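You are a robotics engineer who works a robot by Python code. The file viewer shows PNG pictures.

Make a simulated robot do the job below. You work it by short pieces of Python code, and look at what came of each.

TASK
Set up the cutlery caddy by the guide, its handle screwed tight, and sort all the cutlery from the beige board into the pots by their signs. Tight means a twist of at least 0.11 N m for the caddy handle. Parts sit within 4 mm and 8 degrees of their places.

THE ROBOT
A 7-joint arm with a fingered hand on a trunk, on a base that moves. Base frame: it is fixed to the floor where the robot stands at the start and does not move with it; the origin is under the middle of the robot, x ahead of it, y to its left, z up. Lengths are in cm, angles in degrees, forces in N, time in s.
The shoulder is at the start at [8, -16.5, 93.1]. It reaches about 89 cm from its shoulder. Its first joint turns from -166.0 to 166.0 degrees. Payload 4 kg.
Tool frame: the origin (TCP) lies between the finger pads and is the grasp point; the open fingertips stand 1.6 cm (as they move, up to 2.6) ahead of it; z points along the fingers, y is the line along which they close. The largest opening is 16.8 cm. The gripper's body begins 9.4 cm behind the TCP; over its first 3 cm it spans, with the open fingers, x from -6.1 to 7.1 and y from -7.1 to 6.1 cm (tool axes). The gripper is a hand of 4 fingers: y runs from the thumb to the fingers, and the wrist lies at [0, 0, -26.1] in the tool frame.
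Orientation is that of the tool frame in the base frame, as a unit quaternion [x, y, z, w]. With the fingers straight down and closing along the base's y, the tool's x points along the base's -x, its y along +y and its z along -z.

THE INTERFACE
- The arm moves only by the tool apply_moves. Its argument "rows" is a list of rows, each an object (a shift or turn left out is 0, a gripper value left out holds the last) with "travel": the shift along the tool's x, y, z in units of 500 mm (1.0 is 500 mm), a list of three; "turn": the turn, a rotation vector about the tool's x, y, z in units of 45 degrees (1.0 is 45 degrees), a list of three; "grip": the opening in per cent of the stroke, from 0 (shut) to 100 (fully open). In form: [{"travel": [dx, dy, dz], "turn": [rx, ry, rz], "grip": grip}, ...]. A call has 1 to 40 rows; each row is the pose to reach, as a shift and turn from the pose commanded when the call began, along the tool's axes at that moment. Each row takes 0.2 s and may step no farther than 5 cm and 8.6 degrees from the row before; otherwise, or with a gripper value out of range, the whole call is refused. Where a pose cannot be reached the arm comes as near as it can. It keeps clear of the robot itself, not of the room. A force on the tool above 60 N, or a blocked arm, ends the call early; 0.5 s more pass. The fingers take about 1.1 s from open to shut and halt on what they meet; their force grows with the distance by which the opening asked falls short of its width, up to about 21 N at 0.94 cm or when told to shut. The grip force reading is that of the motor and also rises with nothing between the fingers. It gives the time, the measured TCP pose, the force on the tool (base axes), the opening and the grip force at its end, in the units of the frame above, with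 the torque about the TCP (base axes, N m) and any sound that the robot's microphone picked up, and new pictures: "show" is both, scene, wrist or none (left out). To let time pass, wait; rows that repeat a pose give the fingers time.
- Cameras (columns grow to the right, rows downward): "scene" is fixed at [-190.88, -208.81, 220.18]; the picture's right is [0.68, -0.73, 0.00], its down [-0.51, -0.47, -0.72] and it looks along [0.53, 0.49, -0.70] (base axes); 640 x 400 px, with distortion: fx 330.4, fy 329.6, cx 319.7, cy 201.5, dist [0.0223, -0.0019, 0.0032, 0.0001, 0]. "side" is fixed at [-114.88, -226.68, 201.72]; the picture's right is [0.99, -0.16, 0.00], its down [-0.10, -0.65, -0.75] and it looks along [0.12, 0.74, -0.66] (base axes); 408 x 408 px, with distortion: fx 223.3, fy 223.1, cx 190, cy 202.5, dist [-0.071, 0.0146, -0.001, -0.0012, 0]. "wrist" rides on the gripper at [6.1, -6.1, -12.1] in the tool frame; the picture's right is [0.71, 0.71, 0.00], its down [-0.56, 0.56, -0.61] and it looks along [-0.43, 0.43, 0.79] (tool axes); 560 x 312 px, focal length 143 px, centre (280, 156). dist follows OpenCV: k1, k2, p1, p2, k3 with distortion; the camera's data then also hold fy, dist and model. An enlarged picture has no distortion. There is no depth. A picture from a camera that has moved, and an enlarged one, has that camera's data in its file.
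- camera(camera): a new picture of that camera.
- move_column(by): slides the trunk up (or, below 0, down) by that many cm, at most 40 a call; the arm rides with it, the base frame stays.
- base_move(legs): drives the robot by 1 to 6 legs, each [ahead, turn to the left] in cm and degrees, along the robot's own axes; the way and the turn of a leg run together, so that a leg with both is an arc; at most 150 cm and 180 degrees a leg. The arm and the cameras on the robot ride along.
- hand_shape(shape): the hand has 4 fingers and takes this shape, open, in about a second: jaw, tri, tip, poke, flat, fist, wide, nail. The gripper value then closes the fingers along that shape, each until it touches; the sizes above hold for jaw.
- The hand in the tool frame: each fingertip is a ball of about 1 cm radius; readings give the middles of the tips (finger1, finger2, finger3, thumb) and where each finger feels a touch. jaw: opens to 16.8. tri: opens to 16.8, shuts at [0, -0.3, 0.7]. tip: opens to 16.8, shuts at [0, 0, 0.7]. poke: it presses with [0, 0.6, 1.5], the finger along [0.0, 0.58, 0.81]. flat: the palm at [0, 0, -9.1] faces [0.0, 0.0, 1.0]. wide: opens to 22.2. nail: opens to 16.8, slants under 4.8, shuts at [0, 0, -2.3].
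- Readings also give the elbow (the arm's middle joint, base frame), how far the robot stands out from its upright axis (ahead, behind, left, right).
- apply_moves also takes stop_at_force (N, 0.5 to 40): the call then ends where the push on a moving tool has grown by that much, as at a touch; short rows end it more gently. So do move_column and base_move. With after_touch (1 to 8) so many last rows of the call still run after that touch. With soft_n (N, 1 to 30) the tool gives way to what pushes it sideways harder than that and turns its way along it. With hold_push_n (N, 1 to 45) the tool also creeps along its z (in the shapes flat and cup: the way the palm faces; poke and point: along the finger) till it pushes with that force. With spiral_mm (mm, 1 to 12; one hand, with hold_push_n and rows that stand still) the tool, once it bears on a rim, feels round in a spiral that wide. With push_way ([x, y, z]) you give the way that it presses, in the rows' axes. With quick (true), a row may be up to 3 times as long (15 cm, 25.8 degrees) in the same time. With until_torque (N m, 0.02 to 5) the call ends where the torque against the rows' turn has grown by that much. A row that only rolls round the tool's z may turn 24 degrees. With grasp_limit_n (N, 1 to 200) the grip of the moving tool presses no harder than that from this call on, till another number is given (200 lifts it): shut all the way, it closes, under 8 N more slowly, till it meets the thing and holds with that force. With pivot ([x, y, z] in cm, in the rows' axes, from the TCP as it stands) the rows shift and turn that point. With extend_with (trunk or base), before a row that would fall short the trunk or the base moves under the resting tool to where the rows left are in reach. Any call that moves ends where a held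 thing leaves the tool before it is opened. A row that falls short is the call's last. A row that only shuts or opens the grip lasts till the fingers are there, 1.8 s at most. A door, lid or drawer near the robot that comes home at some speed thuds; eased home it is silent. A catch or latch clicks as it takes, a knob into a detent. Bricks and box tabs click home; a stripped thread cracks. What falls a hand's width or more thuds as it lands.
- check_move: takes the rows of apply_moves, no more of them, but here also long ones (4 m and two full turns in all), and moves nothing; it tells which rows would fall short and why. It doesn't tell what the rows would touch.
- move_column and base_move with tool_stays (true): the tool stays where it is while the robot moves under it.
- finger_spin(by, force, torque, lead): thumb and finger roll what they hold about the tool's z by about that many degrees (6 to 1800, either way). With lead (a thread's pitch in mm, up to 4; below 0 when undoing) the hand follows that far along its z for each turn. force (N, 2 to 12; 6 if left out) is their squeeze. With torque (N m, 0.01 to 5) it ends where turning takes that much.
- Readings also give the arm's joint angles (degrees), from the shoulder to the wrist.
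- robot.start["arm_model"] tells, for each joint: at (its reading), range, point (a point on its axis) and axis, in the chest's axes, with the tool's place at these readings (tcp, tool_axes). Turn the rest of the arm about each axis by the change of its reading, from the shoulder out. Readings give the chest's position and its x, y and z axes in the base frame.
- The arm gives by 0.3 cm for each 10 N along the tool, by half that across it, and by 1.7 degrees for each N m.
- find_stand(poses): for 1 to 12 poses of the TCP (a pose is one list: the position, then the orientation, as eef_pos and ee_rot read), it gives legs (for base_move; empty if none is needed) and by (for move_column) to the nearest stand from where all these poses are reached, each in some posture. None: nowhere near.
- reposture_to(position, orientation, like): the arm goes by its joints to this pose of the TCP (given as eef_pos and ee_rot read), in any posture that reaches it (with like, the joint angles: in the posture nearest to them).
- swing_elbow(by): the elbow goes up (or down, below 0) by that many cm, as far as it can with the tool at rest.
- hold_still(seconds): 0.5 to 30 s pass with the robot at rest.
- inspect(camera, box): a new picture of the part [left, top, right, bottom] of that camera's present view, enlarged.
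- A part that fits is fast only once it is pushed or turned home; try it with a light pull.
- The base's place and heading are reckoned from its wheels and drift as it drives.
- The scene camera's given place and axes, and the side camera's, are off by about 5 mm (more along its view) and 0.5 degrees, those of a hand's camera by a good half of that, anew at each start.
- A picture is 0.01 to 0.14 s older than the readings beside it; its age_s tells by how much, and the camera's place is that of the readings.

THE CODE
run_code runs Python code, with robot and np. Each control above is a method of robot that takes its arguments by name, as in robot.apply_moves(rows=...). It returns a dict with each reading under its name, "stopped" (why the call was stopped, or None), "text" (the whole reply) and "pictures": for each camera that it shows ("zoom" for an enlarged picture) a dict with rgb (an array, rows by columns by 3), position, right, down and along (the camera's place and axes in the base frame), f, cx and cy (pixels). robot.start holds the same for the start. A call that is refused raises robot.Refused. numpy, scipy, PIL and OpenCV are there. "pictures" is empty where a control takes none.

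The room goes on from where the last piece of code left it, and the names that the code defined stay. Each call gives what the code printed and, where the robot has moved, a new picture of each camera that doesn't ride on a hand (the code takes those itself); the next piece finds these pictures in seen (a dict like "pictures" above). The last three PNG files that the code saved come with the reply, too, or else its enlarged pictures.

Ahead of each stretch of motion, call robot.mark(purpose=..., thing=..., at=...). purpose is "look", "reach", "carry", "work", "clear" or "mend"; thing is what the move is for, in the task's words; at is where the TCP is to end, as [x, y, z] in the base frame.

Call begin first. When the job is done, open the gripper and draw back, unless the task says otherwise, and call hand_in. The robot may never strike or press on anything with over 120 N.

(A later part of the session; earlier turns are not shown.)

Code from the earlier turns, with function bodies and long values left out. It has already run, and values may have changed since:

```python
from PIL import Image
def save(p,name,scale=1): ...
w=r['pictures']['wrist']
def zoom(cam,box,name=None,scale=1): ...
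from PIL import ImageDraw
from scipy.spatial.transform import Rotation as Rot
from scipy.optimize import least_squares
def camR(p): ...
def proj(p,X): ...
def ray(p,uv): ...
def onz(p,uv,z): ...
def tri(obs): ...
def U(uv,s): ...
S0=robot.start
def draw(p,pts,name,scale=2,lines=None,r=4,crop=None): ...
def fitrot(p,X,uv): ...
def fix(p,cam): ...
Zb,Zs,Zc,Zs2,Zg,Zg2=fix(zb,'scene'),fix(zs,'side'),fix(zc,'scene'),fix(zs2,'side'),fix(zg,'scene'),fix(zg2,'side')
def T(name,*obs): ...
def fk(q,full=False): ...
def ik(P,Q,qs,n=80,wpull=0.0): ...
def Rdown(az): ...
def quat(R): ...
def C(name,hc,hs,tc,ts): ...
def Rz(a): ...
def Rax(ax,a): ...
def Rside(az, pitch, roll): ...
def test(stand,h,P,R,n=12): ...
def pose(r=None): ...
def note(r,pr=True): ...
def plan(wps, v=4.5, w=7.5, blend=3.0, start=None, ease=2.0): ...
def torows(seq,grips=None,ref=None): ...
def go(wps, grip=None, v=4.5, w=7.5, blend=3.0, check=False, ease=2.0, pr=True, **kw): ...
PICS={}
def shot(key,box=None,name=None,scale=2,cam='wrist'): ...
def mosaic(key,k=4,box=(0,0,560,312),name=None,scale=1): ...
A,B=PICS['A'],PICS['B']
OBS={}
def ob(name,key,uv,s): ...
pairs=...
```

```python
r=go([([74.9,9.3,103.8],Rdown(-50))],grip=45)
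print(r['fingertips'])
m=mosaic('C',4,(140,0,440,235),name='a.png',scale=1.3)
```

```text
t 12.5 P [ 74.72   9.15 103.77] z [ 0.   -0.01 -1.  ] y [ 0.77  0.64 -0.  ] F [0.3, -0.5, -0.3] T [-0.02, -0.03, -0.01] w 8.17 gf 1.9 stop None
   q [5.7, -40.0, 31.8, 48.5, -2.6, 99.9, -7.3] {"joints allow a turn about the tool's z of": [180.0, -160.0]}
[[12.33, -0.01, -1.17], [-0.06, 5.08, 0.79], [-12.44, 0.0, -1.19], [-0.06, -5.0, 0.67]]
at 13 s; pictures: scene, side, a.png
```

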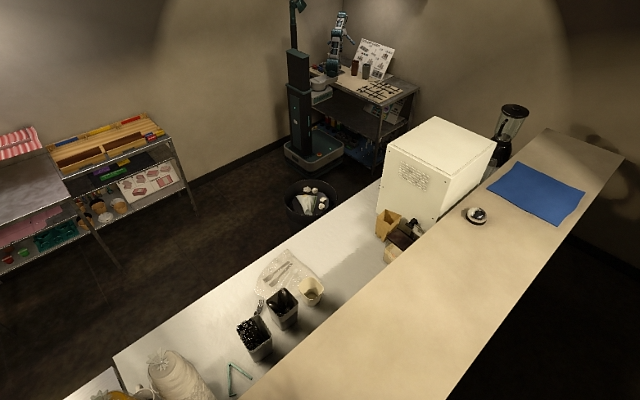

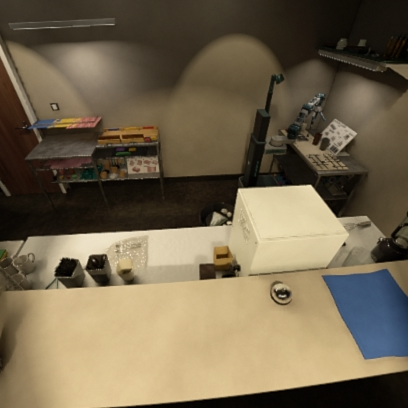

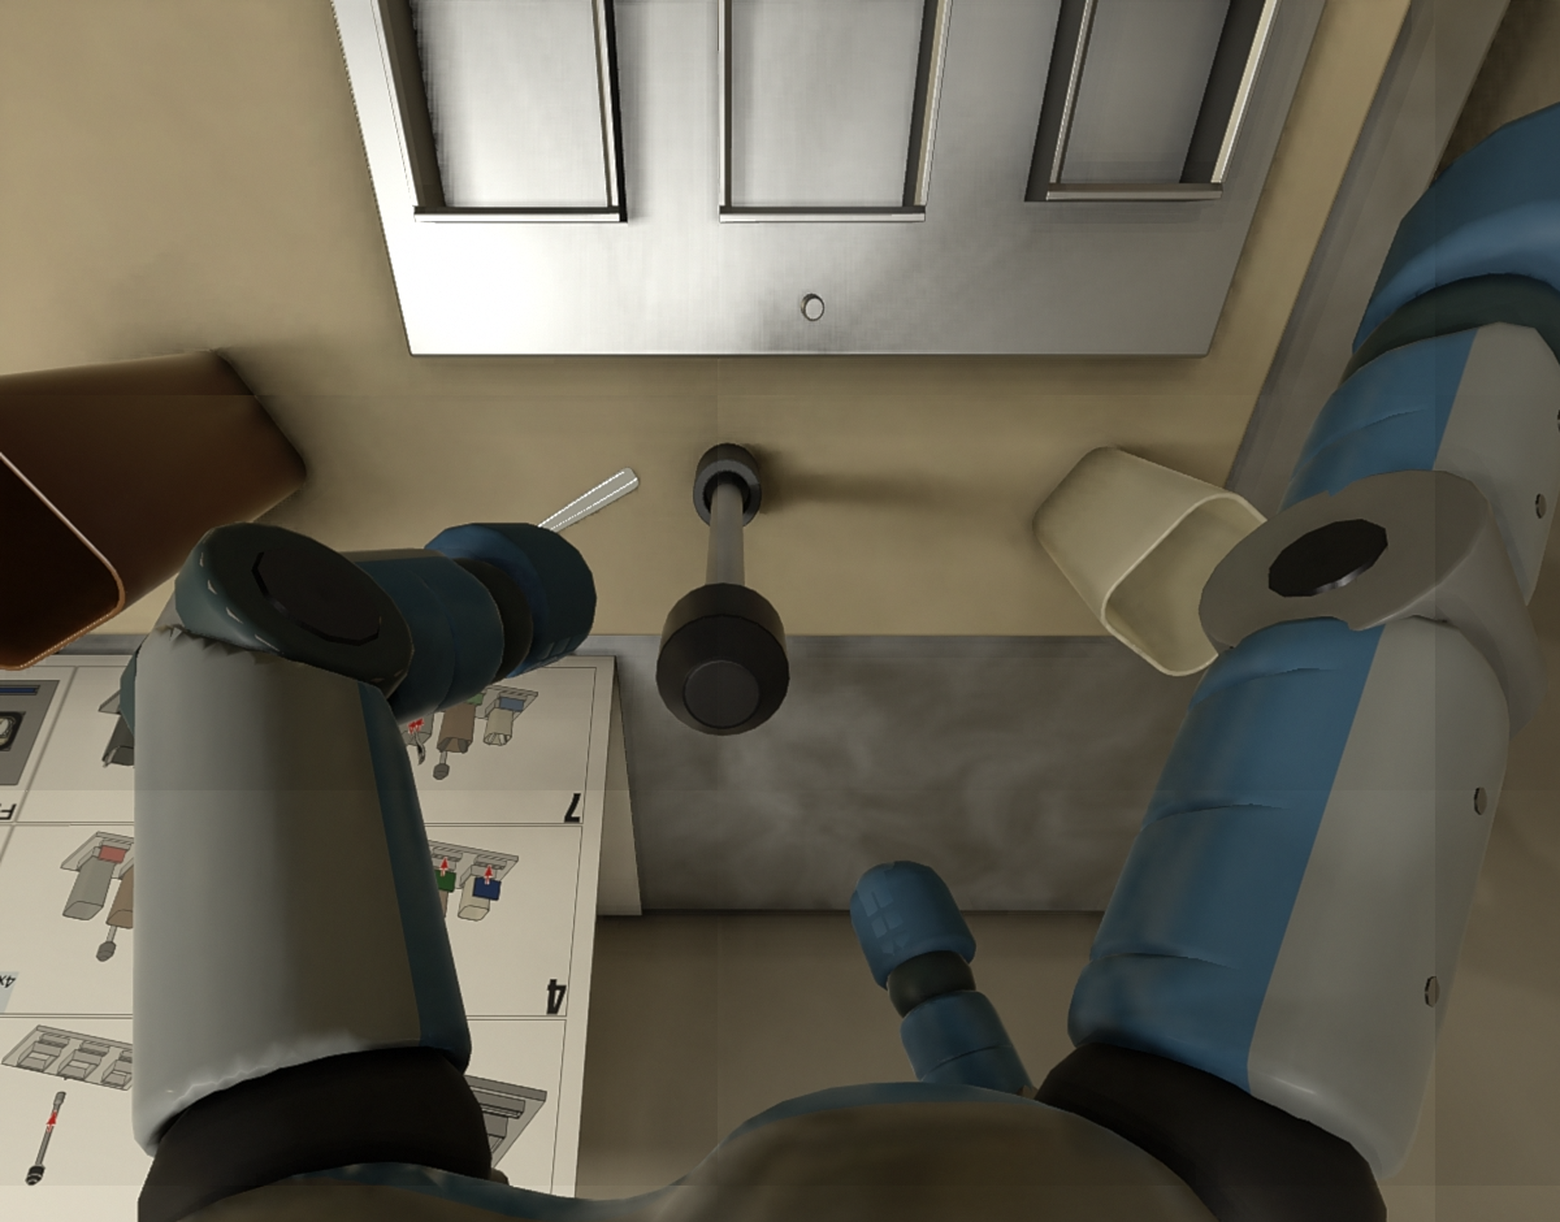

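```python
OBS={}
for k,uv in dict(base_nr=(716,123),base_fr=(266,655),base_fl=(1089,1216),s3_nr=(664,396),s3_fr=(446,630),s3_fl=(673,794),s3_nl=(893,590),s2_nr=(993,672),s2_fr=(768,866),s2_fl=(958,996),s2_nl=(1177,828),s1_nr=(1255,924),s1_fr=(1069,1059),s1_fl=(1201,1152),l3_nr=(784,245),l3_fr=(731,304),l3_fl=(950,497),l3_nl=(1003,448),l2_nr=(1108,542),l2_fr=(1055,591),l2_fl=(1235,745),l2_nl=(1281,708),stud=(781,968),holder=(528,1065),tsp3end=(413,921),guideBL=(167,1066)).items(): ob(k,'A6',uv,2)
for k,uv in dict(base_nr=(295,55),base_fr=(137,824),base_fl=(1127,1191),s3_nr=(328,352),s3_fr=(243,704),s3_fl=(515,815),s3_nl=(635,494),s2_nr=(773,559),s2_fr=(641,866),s2_fl=(879,959),s2_nl=(1036,683),s1_nr=(1160,771),s1_fr=(1019,990),s1_fl=(1196,1057),s1_nl=(1344,861),l3_nr=(387,141),l3_fr=(365,242),l3_fl=(663,383),l3_nl=(695,296),l2_nr=(846,373),l2_fr=(811,457),l2_fl=(1068,579),l2_nl=(1108,511),l1_nr=(1238,571),l1_fr=(1193,643),l1_fl=(1415,749),l1_nl=(1462,688),stud=(709,990),holder=(514,1160),tsp3end=(387,1074),guideBL=(250,1281),knob=(553,1574)).items(): ob(k,'B6',uv,1.5)
for k,uv in dict(base_fr=(411,354),base_fl=(1207,354),s3_fr=(415,221),s3_fl=(621,221),s2_fr=(720,221),s2_fl=(924,220),s1_fr=(1047,199),s1_fl=(1221,198),stud=(814,308),holder=(727,492),knob=(721,694),tsp3end=(634,475),guideBL=(615,657)).items(): ob(k,'C',uv,1.3)
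MOUNT=np.zeros(6)
def wc(p,m=None,d=None):
    m=MOUNT if m is None else m
    if d is not None: m=m+d
    q=dict(p); R=camR(p); q['position']=np.array(p['position'])+R.T@m[:3]; q['right'],q['down'],q['along']=Rot.from_rotvec(np.radians(m[3:])).as_matrix()@R; return q
def zclass(n):
    if n[:2] in('s1','s2','s3') and n[2]=='_': return 'sock'
    if n[:2] in('l1','l2','l3'): return 'slot'
    if n.startswith('base'): return 'base'
    return None
def bundle(extra=None):
    names=list(OBS); keys=sorted({k for o in OBS.values() for k in o})
    X0=[]
    for n in names:
        o=OBS[n]; X0.append(tri([(PICS[k],uv) for k,uv in o.items()])[0] if len(o)>1 else onz(PICS[list(o)[0]],list(o.values())[0],{'sock':84.3,'slot':83.1}.get(zclass(n),82)))
    def res(x):
        m=x[:6]; D=x[6:6+6*len(keys)].reshape(-1,6); X=x[6+6*len(keys):].reshape(-1,3); cams={k:wc(PICS[k],m,D[i]) for i,k in enumerate(keys)}
        r=[m[:3]/0.25,m[3:]/0.3,(D[:,:3]/0.03).ravel(),(D[:,3:]/0.05).ravel()]
        for k in keys:
            ii=[i for i,n in enumerate(names) if k in OBS[n]]
            r.append(((proj(cams[k],X[ii])-np.array([OBS[names[i]][k] for i in ii]))/0.9).ravel())
        for c in('sock','slot','base'):
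            z=np.array([X[i,2] for i,n in enumerate(names) if zclass(n)==c]); r.append((z-z.mean())/0.01)
        if extra: r.append(extra(m))
        return np.concatenate(r)
    s=least_squares(res,np.r_[np.zeros(6+6*len(keys)),np.ravel(X0)],loss='soft_l1')
    cov=np.linalg.pinv(s.jac.T@s.jac); print('mount',s.x[:6],'sd',np.sqrt(np.diag(cov))[:6],'rms',np.sqrt(np.mean(s.fun**2)))
    print({k:s.x[6+6*i:12+6*i] for i,k in enumerate(keys)})
    return s.x[:6],dict(zip(names,s.x[6+6*len(keys):].reshape(-1,3)))
MOUNT,PTS=bundle()
for k,v in PTS.items(): print(k,v)
```

```text
mount [ 0.21 -0.18 -0.14 -0.45 -0.16 -0.23] sd [0.31 0.3  0.29 0.16 0.25 0.3 ] rms 0.6389803740146042
{'A6': array([ 0.01,  0.01,  0.01,  0.02, -0.  , -0.02]), 'B6': array([-0.03, -0.06, -0.01, -0.17,  0.06,  0.01]), 'C': array([ 0.02,  0.02,  0.  ,  0.02, -0.05, -0.  ])}
base_nr [53.54 -1.32 81.85]
base_fr [68.36 -2.59 81.85]
base_fl [71.12 28.45 81.85]
s3_nr [57.8   0.4  84.29]
s3_fr [64.47 -0.21 84.29]
s3_fl [65.1   6.59 84.29]
s3_nl [58.39  7.18 84.29]
s2_nr [58.68 10.48 84.29]
s2_fr [65.42  9.89 84.29]
s2_fl [65.97 16.65 84.29]
s2_nl [59.31 17.26 84.29]
s1_nr [60.19 21.1  84.29]
s1_fr [65.79 20.61 84.29]
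s1_fl [66.24 26.26 84.29]
l3_nr [54.4   0.78 83.29]
l3_fr [55.91  0.7  83.29]
l3_fl [56.43  7.23 83.29]
l3_nl [54.97  7.35 83.29]
l2_nr [55.28 10.86 83.29]
l2_fr [56.76 10.76 83.29]
l2_fl [57.28 17.32 83.29]
l2_nl [55.95 17.47 83.29]
stud [68.17 13.03 83.25]
holder [74.15  9.31 83.72]
tsp3end [73.75  5.31 80.79]
guideBL [82.69  2.61 79.95]
s1_nl [60.79 26.72 84.29]
l1_nr [56.16 20.95 83.29]
l1_fr [57.66 20.81 83.29]
l1_fl [58.2  27.38 83.29]
l1_nl [56.8  27.54 83.29]
knob [ 74.11   9.22 100.68]
at 13 s; pictures: none, as the robot has not moved
```

```python
def sil(p,X,r,n=40):
    o=np.array(p['position']);d=X-o;L=np.linalg.norm(d);d/=L;a=np.cross(d,[0.3,0.5,0.8]);a/=np.linalg.norm(a);b=np.cross(d,a)
    c=o+d*(L-r*r/L);rr=r*np.sqrt(1-r*r/L/L);t=np.linspace(0,2*np.pi,n)
    return c+rr*(np.outer(np.cos(t),a)+np.outer(np.sin(t),b))
def overlay(p,sets,name,scale=2,crop=None):
    im=Image.fromarray(np.asarray(p['rgb']).astype(np.uint8)); im=im.resize((int(im.width*scale),int(im.height*scale)),Image.LANCZOS); d=ImageDraw.Draw(im)
    for cam,Ls,col in sets:
        for L in Ls:
            q=(proj(cam,L)+0.5)*scale-0.5; d.line([tuple(a) for a in q],fill=col,width=1)
    if crop: im=im.crop(crop)
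    im.save(name)
def tipsw(p): P,R=p['tcp']; return P+p['tips']@R.T
p=PICS['C']; tw=tipsw(p)
overlay(p,[(p,[sil(p,X,1.0) for X in tw[[1,3]]],(255,255,0)),(wc(p),[sil(wc(p),X,1.0) for X in tw[[1,3]]],(255,0,255))],'a.png',3,(800,1050,2500,2500))
z=shot('sc3',[322,40,362,70],cam='scene'); Z=fix(z,'scene'); overlay(Z,[(Z,[sil(Z,X,1.0) for X in tw],(255,255,0))],'b.png',2.5)
z=shot('sd3',[295,108,330,143],cam='side'); Z=fix(z,'side'); overlay(Z,[(Z,[sil(Z,X,1.0) for X in tw],(255,255,0))],'c.png',3)
```

```text
at 13 s; pictures: a.png, b.png, c.png
```

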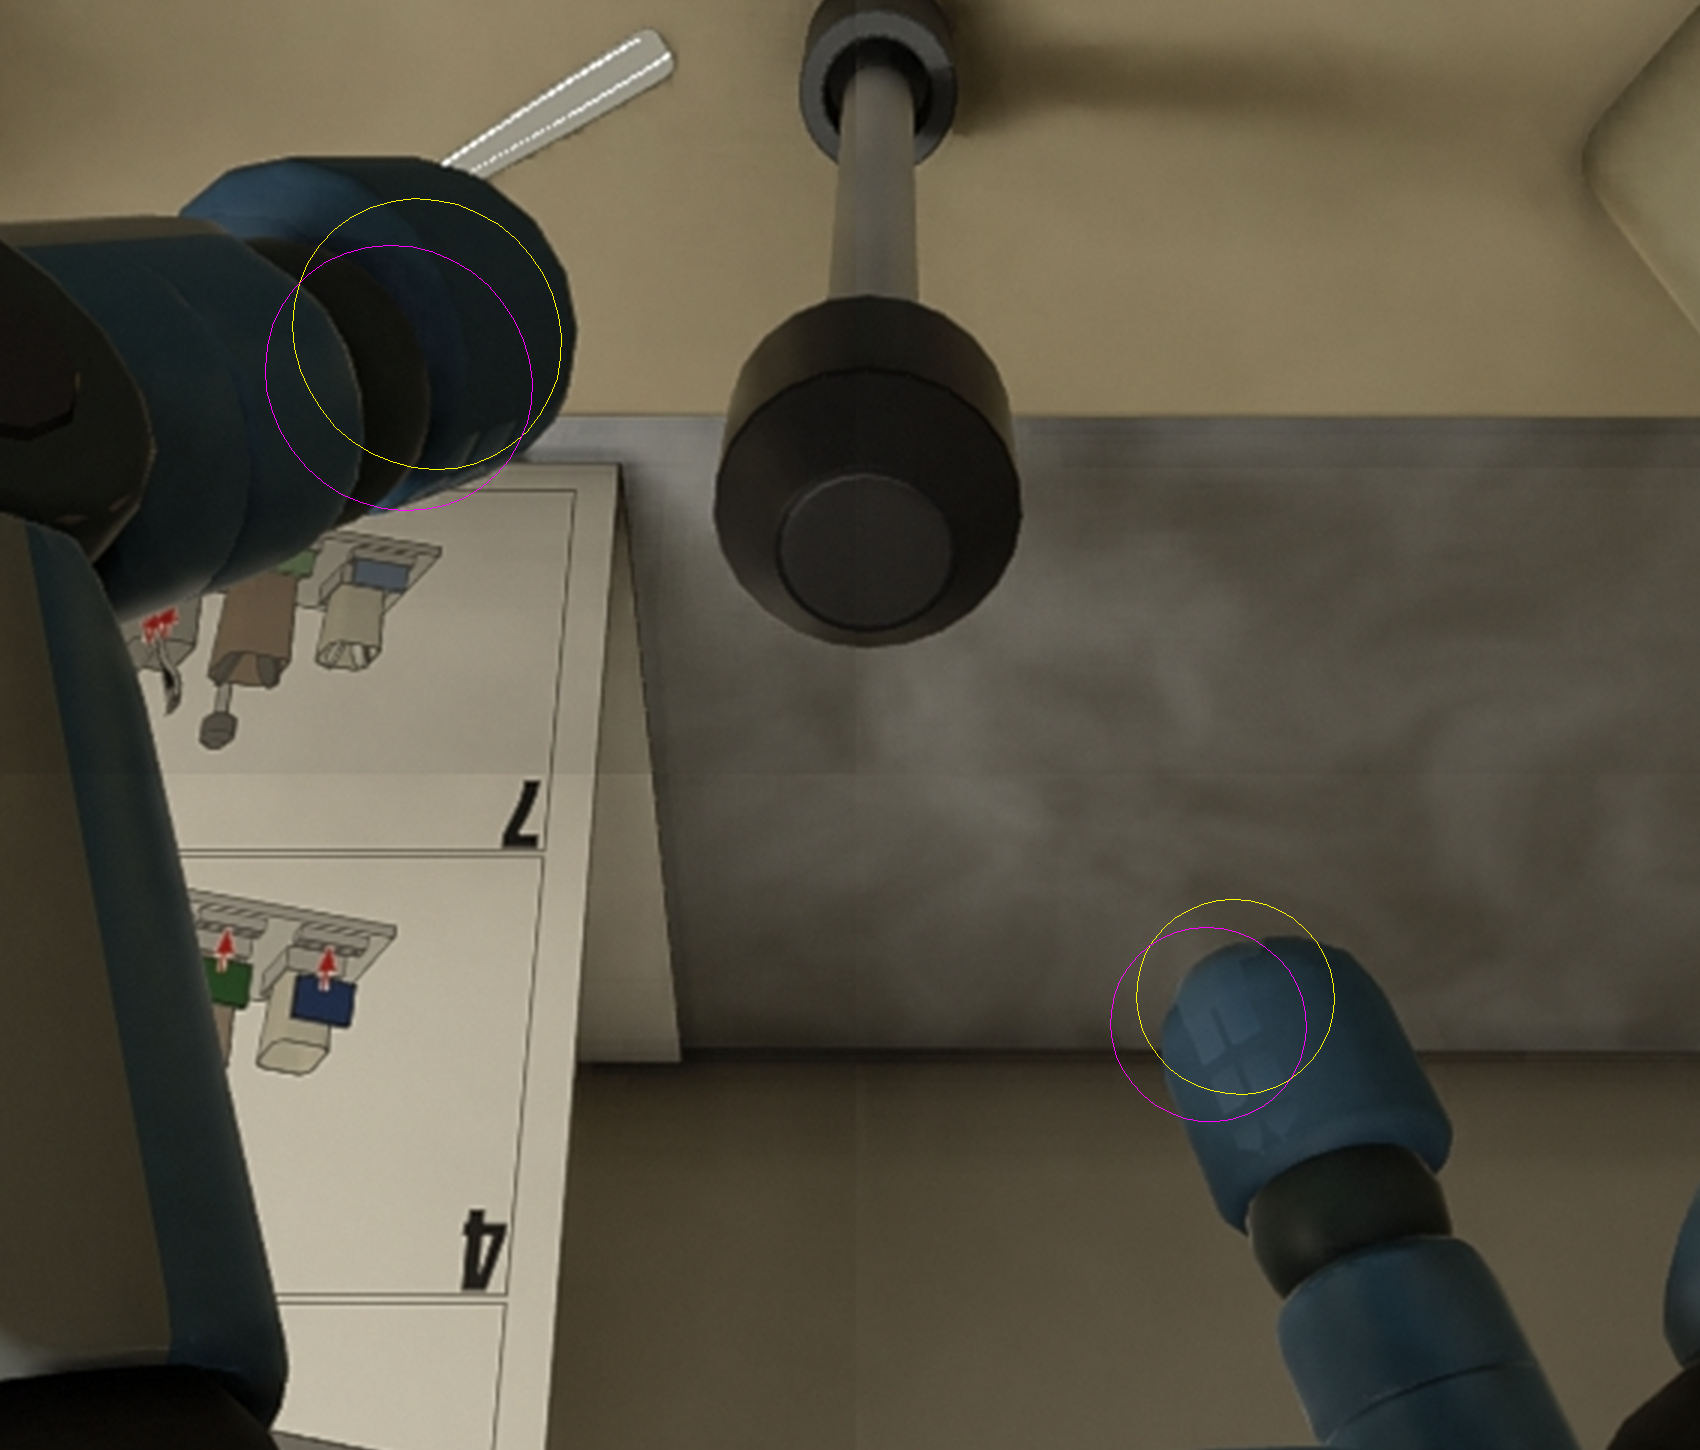

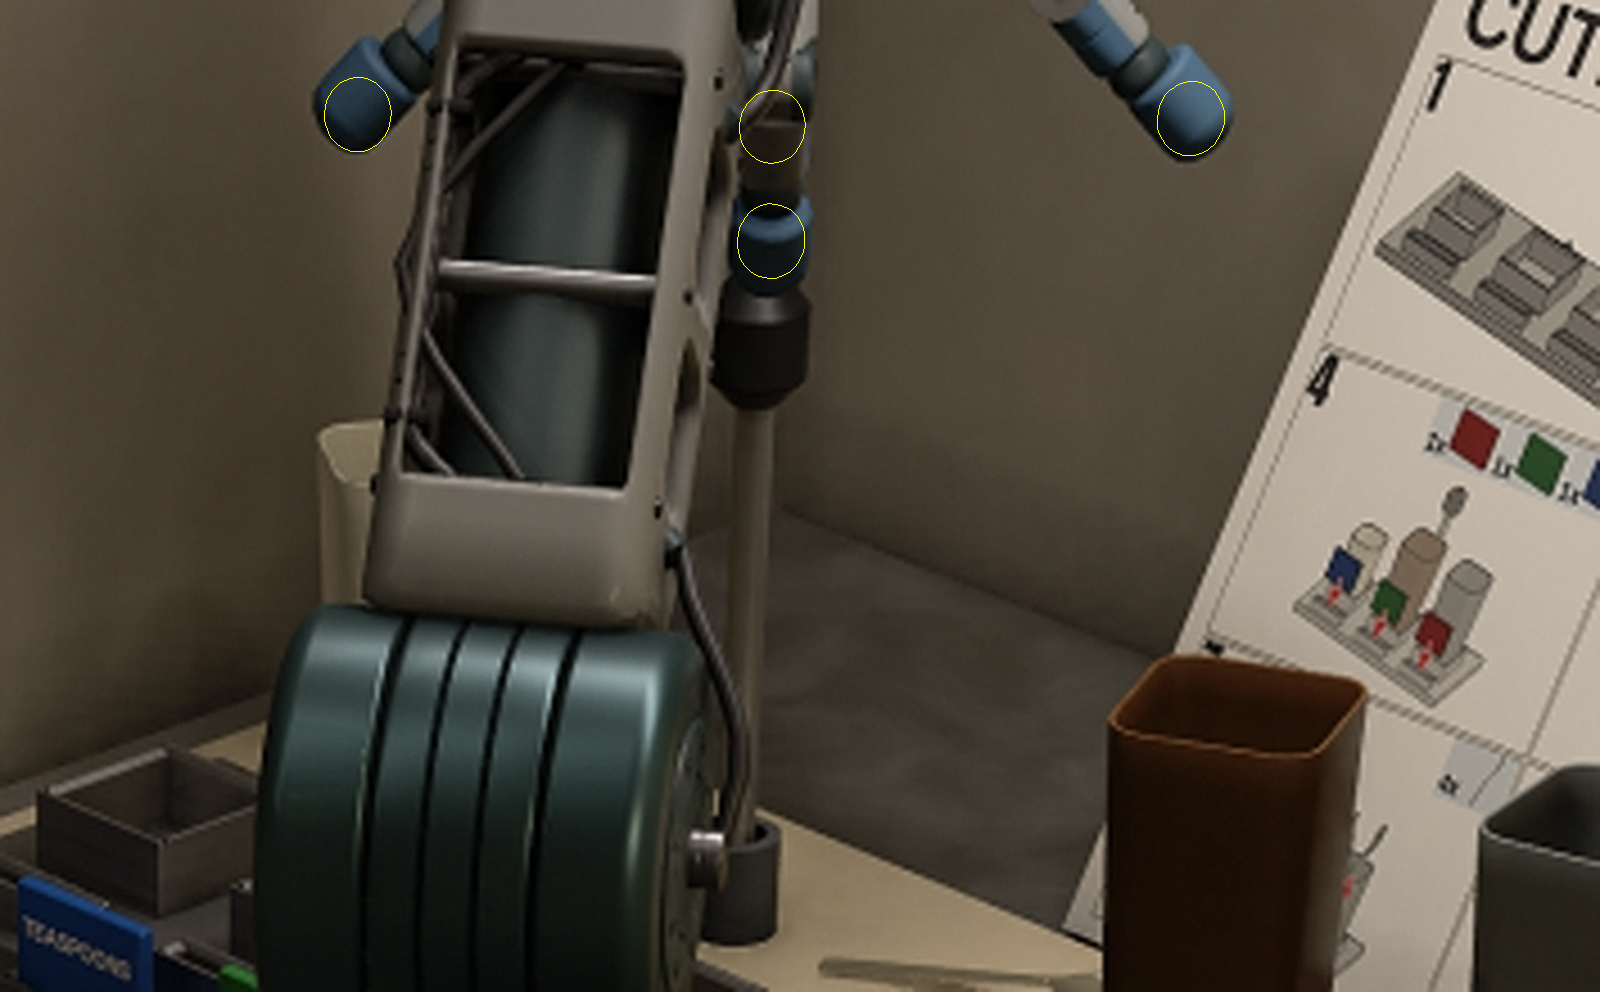

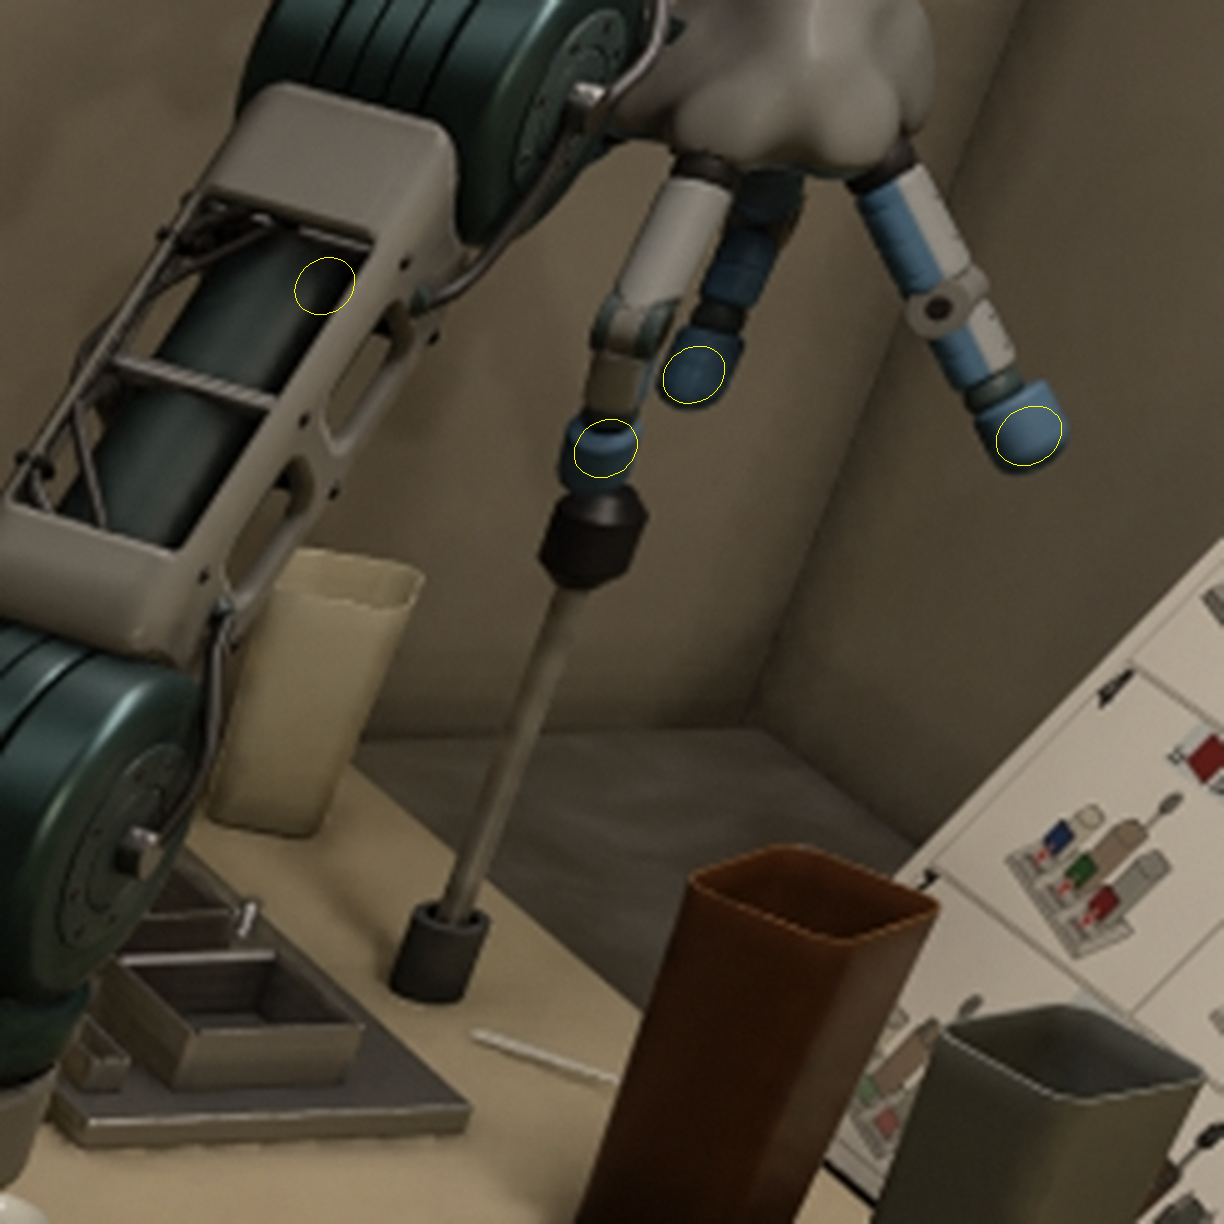

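```python
Z3,D3=fix(PICS['sc3'],'scene'),fix(PICS['sd3'],'side')
T('knob mid',(Z3,(761,345),2.5),(D3,(593,537),3))
T('f3',(Z3,(1190,115),2.5),(D3,(1024,433),3)); T('thumb',(Z3,(770,252),2.5),(D3,(598,456),3)); print(tw)
T('holder',(Z3,(741,833),2.5),(D3,(453,916),3))
PICS['zb']=dict(Zb,cam='scene');PICS['zs']=dict(Zs,cam='side');PICS['Z3']=dict(Z3,cam='scene');PICS['D3']=dict(D3,cam='side')
for k,uv in dict(base_nr=(795,686),s3_nr=(830,594),s3_fr=(934,554),s1_nr=(528,455),holder=(910,444),stud=(768,472)).items(): ob(k,'zb',uv,2.5)
for k,uv in dict(base_nr=(88,1124),base_fr=(468,1104),s3_nr=(194,1033),s3_fr=(364,1025),holder=(453,916),stud=(250,904)).items(): ob(k,'D3',uv,3)
ob('knob','zs',(930,133),3)
KNOWN=[('Z3',tw[0],U((357,110),2.5)),('Z3',tw[2],U((1190,115),2.5)),('Z3',tw[3]+0.2*(tw[3]-tw[1])/10,U((770,252),2.5)),('D3',tw[1]-0.2*(tw[3]-tw[1])/10,U((694,372),3)),('D3',tw[3]+0.2*(tw[3]-tw[1])/10,U((598,456),3)),('D3',tw[2],U((1024,433),3))]
FIXC={}
def bundle():
    names=list(OBS); keys=sorted({k for o in OBS.values() for k in o}); wk=[k for k in keys if PICS[k]['cam']=='wrist']
    X0=[]
    for n in names:
        o=OBS[n]; X0.append(PTS[n] if n in PTS else tri([(PICS[k],uv) for k,uv in o.items()])[0])
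    idx={k:[i for i,n in enumerate(names) if k in OBS[n]] for k in keys}; uvs={k:np.array([OBS[names[i]][k] for i in idx[k]]) for k in keys}
    n0=18+6*len(wk)
    def res(x):
        m=x[:6]; D=x[18:n0].reshape(-1,6); X=x[n0:].reshape(-1,3); F={'scene':x[6:12],'side':x[12:18]}
        cams={k:(wc(PICS[k],m,D[wk.index(k)]) if k in wk else wc(PICS[k],F[PICS[k]['cam']])) for k in keys}
        r=[m[:3]/0.25,m[3:]/0.3,(D[:,:3]/0.03).ravel(),(D[:,3:]/0.06).ravel(),x[6:9]/1.5,x[9:12]/0.5,x[12:15]/1.5,x[15:18]/0.5]
        for k in keys: r.append(((proj(cams[k],X[idx[k]])-uvs[k])/(0.9 if k in wk else 1.0)).ravel())
        for k,P,uv in KNOWN: r.append((proj(cams[k],P)[0]-uv)/1.5)
        for c in('sock','slot','base'):
            z=np.array([X[i,2] for i,n in enumerate(names) if zclass(n)==c]); r.append((z-z.mean())/0.01)
        return np.concatenate(r)
    s=least_squares(res,np.r_[MOUNT,np.zeros(n0-6),np.ravel(X0)],loss='soft_l1')
    cov=np.linalg.pinv(s.jac.T@s.jac); print('mount',s.x[:6],'sd',np.sqrt(np.diag(cov))[:6],'rms',np.sqrt(np.mean(s.fun**2)))
    print({k:s.x[18+6*i:24+6*i] for i,k in enumerate(wk)}); FIXC.update(scene=s.x[6:12],side=s.x[12:18]); print(FIXC)
    for i,k in enumerate(wk): PICS[k]['d']=s.x[18+6*i:24+6*i]
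    return s.x[:6],dict(zip(names,s.x[n0:].reshape(-1,3)))
MOUNT,PTS=bundle()
for k in('knob','holder','stud','base_nr','base_fr','s3_nr','tsp3end'): print(k,PTS[k])
```

```text
knob mid [73.81  8.48 98.73] [0.05 0.05]
f3 [ 82.07  -0.82 105.41] [0.02 0.02]
thumb [ 70.38   5.46 103.06] [0. 0.]
[[ 66.79  18.61 104.83]
 [ 78.65  12.36 102.96]
 [ 82.7   -0.38 105.07]
 [ 70.93   5.89 103.12]]
holder [73.7  8.4 84.1] [0.13 0.13]
Traceback (most recent call last):
  File "code19", line 33, in <module>
    MOUNT,PTS=bundle()
              ~~~~~~^^
  File "code19", line 28, in bundle
    s=least_squares(res,np.r_[MOUNT,np.zeros(n0-6),np.ravel(X0)],loss='soft_l1')
  File "code19", line 24, in res
    for k,P,uv in KNOWN: r.append((proj(cams[k],P)[0]-uv)/1.5)
                                        ~~~~^^^
KeyError: 'Z3'
at 13 s; pictures: none, as the robot has not moved
```

```python
ob('s1_nr','Z3',(160,840),2.5)
ob('knobmid','Z3',(761,345),2.5); ob('knobmid','D3',(593,537),3)
MOUNT,PTS=bundle()
for k in('knob','knobmid','holder','stud','base_nr','base_fr','s3_nr','tsp3end'): print(k,PTS[k])
p=wc(PICS['C'],d=PICS['C']['d'])
def circ(c,r,n=40,R=np.eye(3)): t=np.linspace(0,2*np.pi,n); return np.array(c)+r*np.c_[np.cos(t),np.sin(t),0*t]@R.T
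k=PTS['knob']
overlay(p,[(p,[circ(k,0.72),circ(k-[0,0,0.9],1.35),circ(k-[0,0,2.9],1.35),circ(PTS['holder'],1.25),circ(PTS['holder'],0.85),circ(PTS['stud'],0.4)],(255,0,255))],'a.png',3,(1300,600,2100,1800))
print(shot('k6',[255,80,305,145],'b.png',3)['f'])
```

```text
mount [-0.03 -0.25  0.16 -0.41 -0.12 -0.08] sd [0.16 0.12 0.16 0.15 0.18 0.2 ] rms 0.6837130176927987
{'A6': array([ 0.01,  0.01,  0.01,  0.02, -0.01, -0.03]), 'B6': array([-0.03, -0.06, -0.01, -0.23,  0.07,  0.02]), 'C': array([ 0.01,  0.02,  0.  ,  0.03, -0.05,  0.01])}
{'scene': array([-0.3 , -0.52, -0.91,  0.15, -0.07,  0.05]), 'side': array([ 0.32,  0.21,  0.14, -0.12,  0.05, -0.09])}
knob [ 74.18   8.95 100.5 ]
knobmid [74.3   8.86 98.51]
holder [74.18  8.98 83.79]
stud [68.27 12.67 83.24]
base_nr [53.8  -1.58 81.91]
base_fr [68.48 -2.82 81.91]
s3_nr [58.02  0.13 84.32]
tsp3end [73.81  5.02 80.86]
686.2
at 13 s; pictures: a.png, b.png
```

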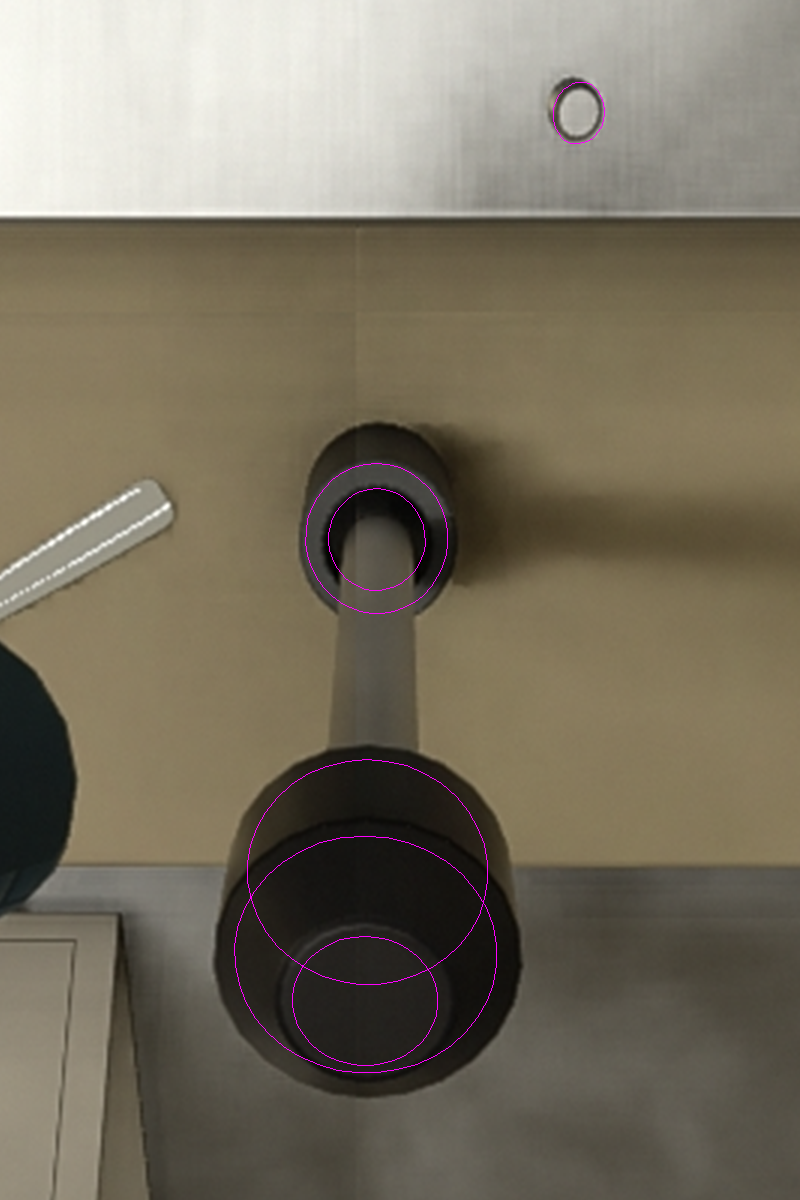

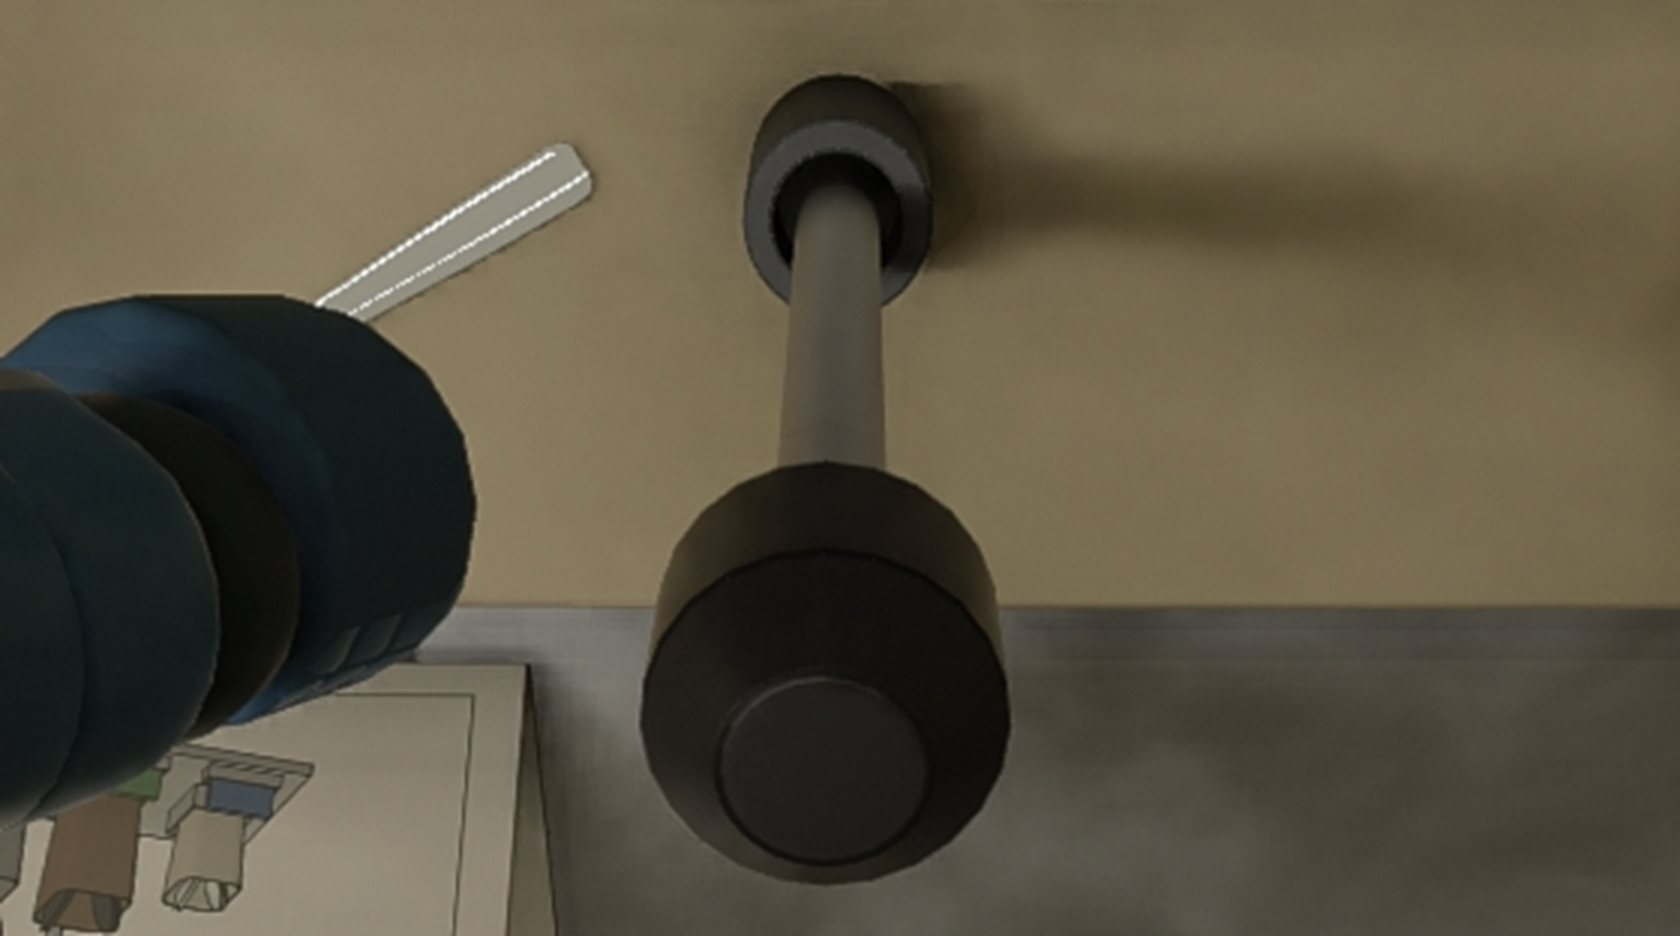

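```python
r=go([([74.2,8.96,99.3],Rdown(-50))],grip=28,v=2.5)
print(r['fingertips'])
m=mosaic('D',4,(210,60,350,200),name='a.png',scale=2)
z=shot('sc4',[330,42,356,62],'b.png',2,cam='scene')
z=shot('sd4',[303,112,323,132],'c.png',2.5,cam='side')
```

```text
t 13.8 P [74.22  9.26 99.31] z [-0. -0. -1.] y [ 0.77  0.64 -0.  ] F [-0.4, 0.7, 0.3] T [0.02, 0.0, 0.03] w 4.49 gf 0.1 stop None
   q [12.3, -49.0, 31.6, 57.7, 0.6, 90.9, -8.2] {"joints allow a turn about the tool's z of": [250.0, -160.0]}
[[12.22, 0.0, -1.14], [0.04, 2.81, 0.47], [-12.17, 0.0, -1.17], [-0.05, -2.97, 0.69]]
at 14 s; pictures: scene, side, a.png, b.png, c.png
```

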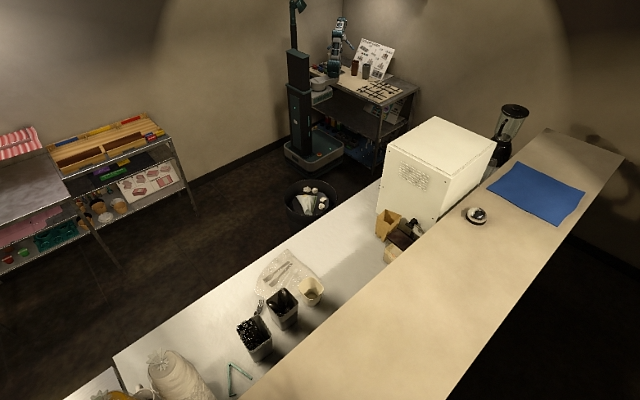

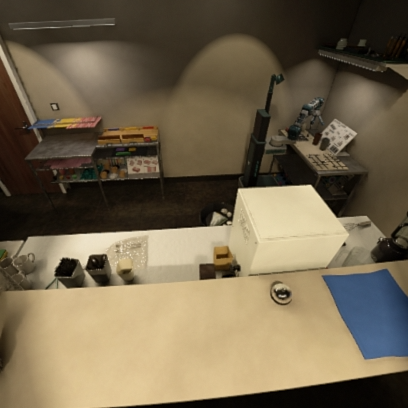

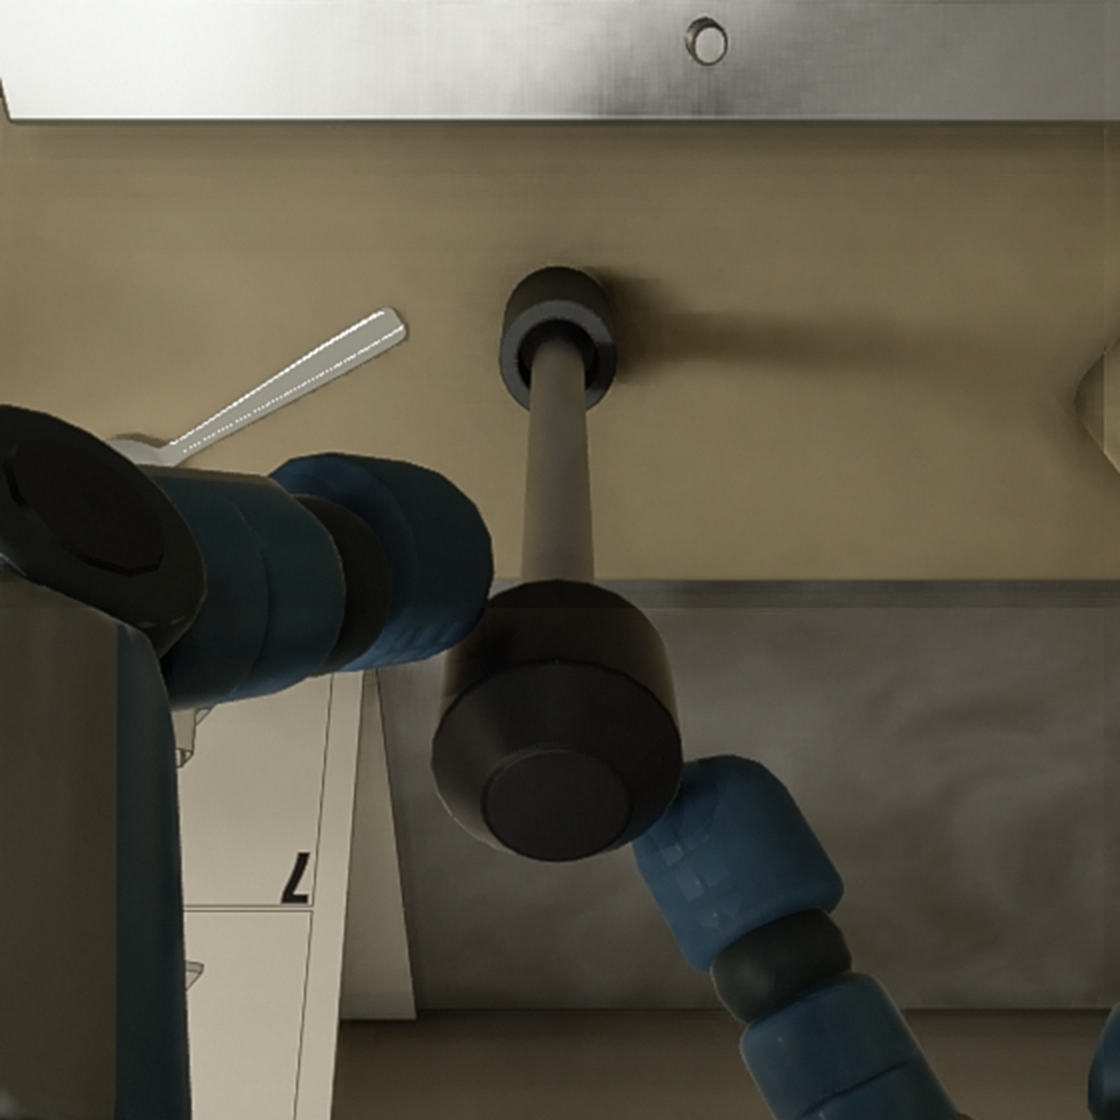

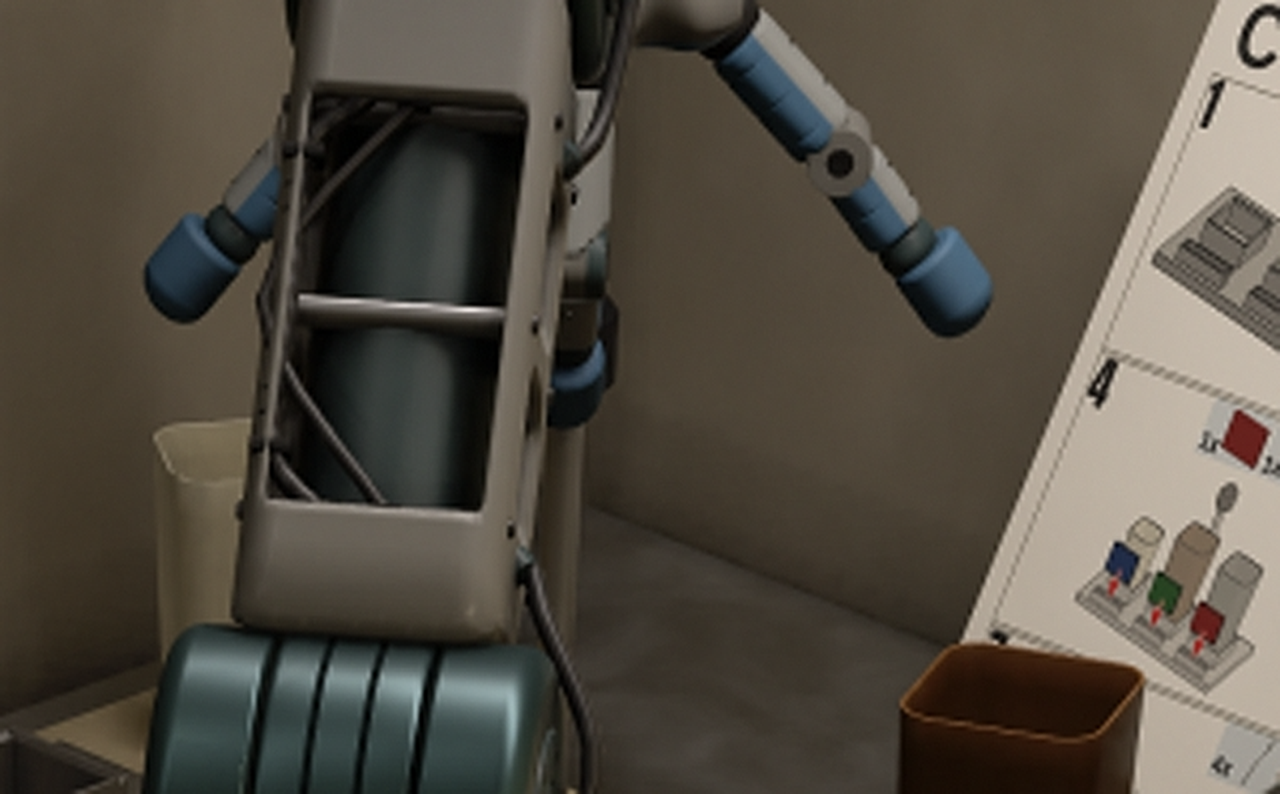

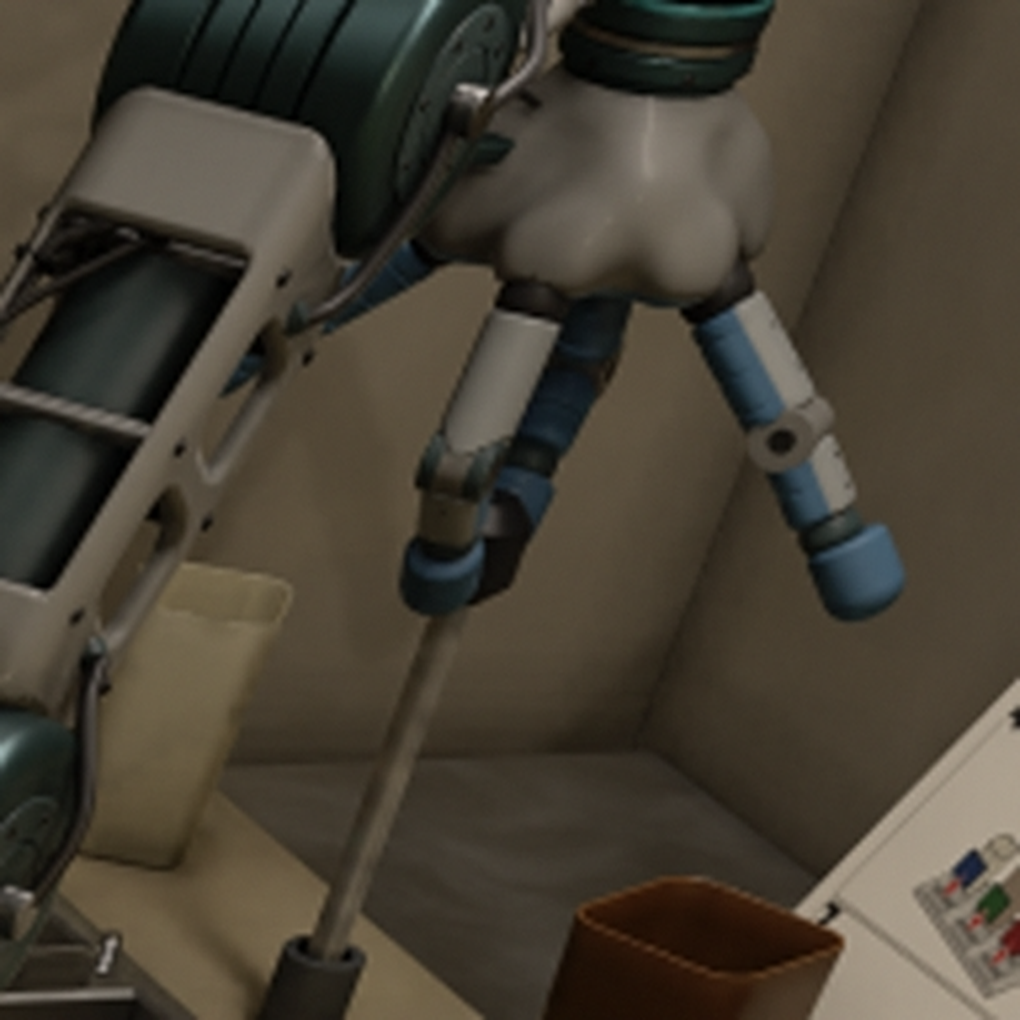

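```python
r=robot.camera(camera='wrist'); print(r['text']); print(r.keys())
# nominal camera mount in the tool frame from the start picture
P0,R0_=pose(S0); cpos=R0_.T@(w['position']-P0); cR=camR(w)@R0_
print(cpos,cR)
def tcp_from_pic(p):
    R=camR(p).T@cR; return np.array(p['position'])-R@cpos,R
for k in ('m1','A','A6','B','B6','C','k6','D'):
    a,Ra=tcp_from_pic(PICS[k]); print(k,a,PICS[k]['tcp'][0],np.degrees(Rot.from_matrix(Ra@PICS[k]['tcp'][1].T).as_rotvec()))
```

```text
taken
dict_keys(['stopped', 'text', 'taken', 'pictures'])
[  6.12  -6.03 -12.09] [[ 0.71  0.71  0.  ]
 [-0.56  0.56 -0.61]
 [-0.44  0.43  0.79]]
m1 [ 39.57 -37.45 104.4 ] [ 39.71 -37.24 104.31] [ 0.06 -0.04  0.15]
A [ 58.11  -7.03 105.56] [ 58.09  -6.83 105.64] [-0.    0.07  0.11]
A6 [ 58.11  -7.03 105.56] [ 58.09  -6.83 105.64] [-0.    0.07  0.11]
B [ 66.97   5.02 105.59] [ 66.98   5.11 105.47] [-0.01  0.02  0.34]
B6 [ 66.97   5.02 105.59] [ 66.98   5.11 105.47] [-0.01  0.02  0.34]
C [ 74.64   9.   103.75] [ 74.72   9.15 103.77] [ 0.23 -0.03  0.04]
k6 [ 74.64   9.   103.75] [ 74.72   9.15 103.77] [ 0.23 -0.03  0.04]
D [74.12  9.07 99.29] [74.22  9.26 99.31] [0.17 0.06 0.19]
at 14 s; pictures: none, as the robot has not moved
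```

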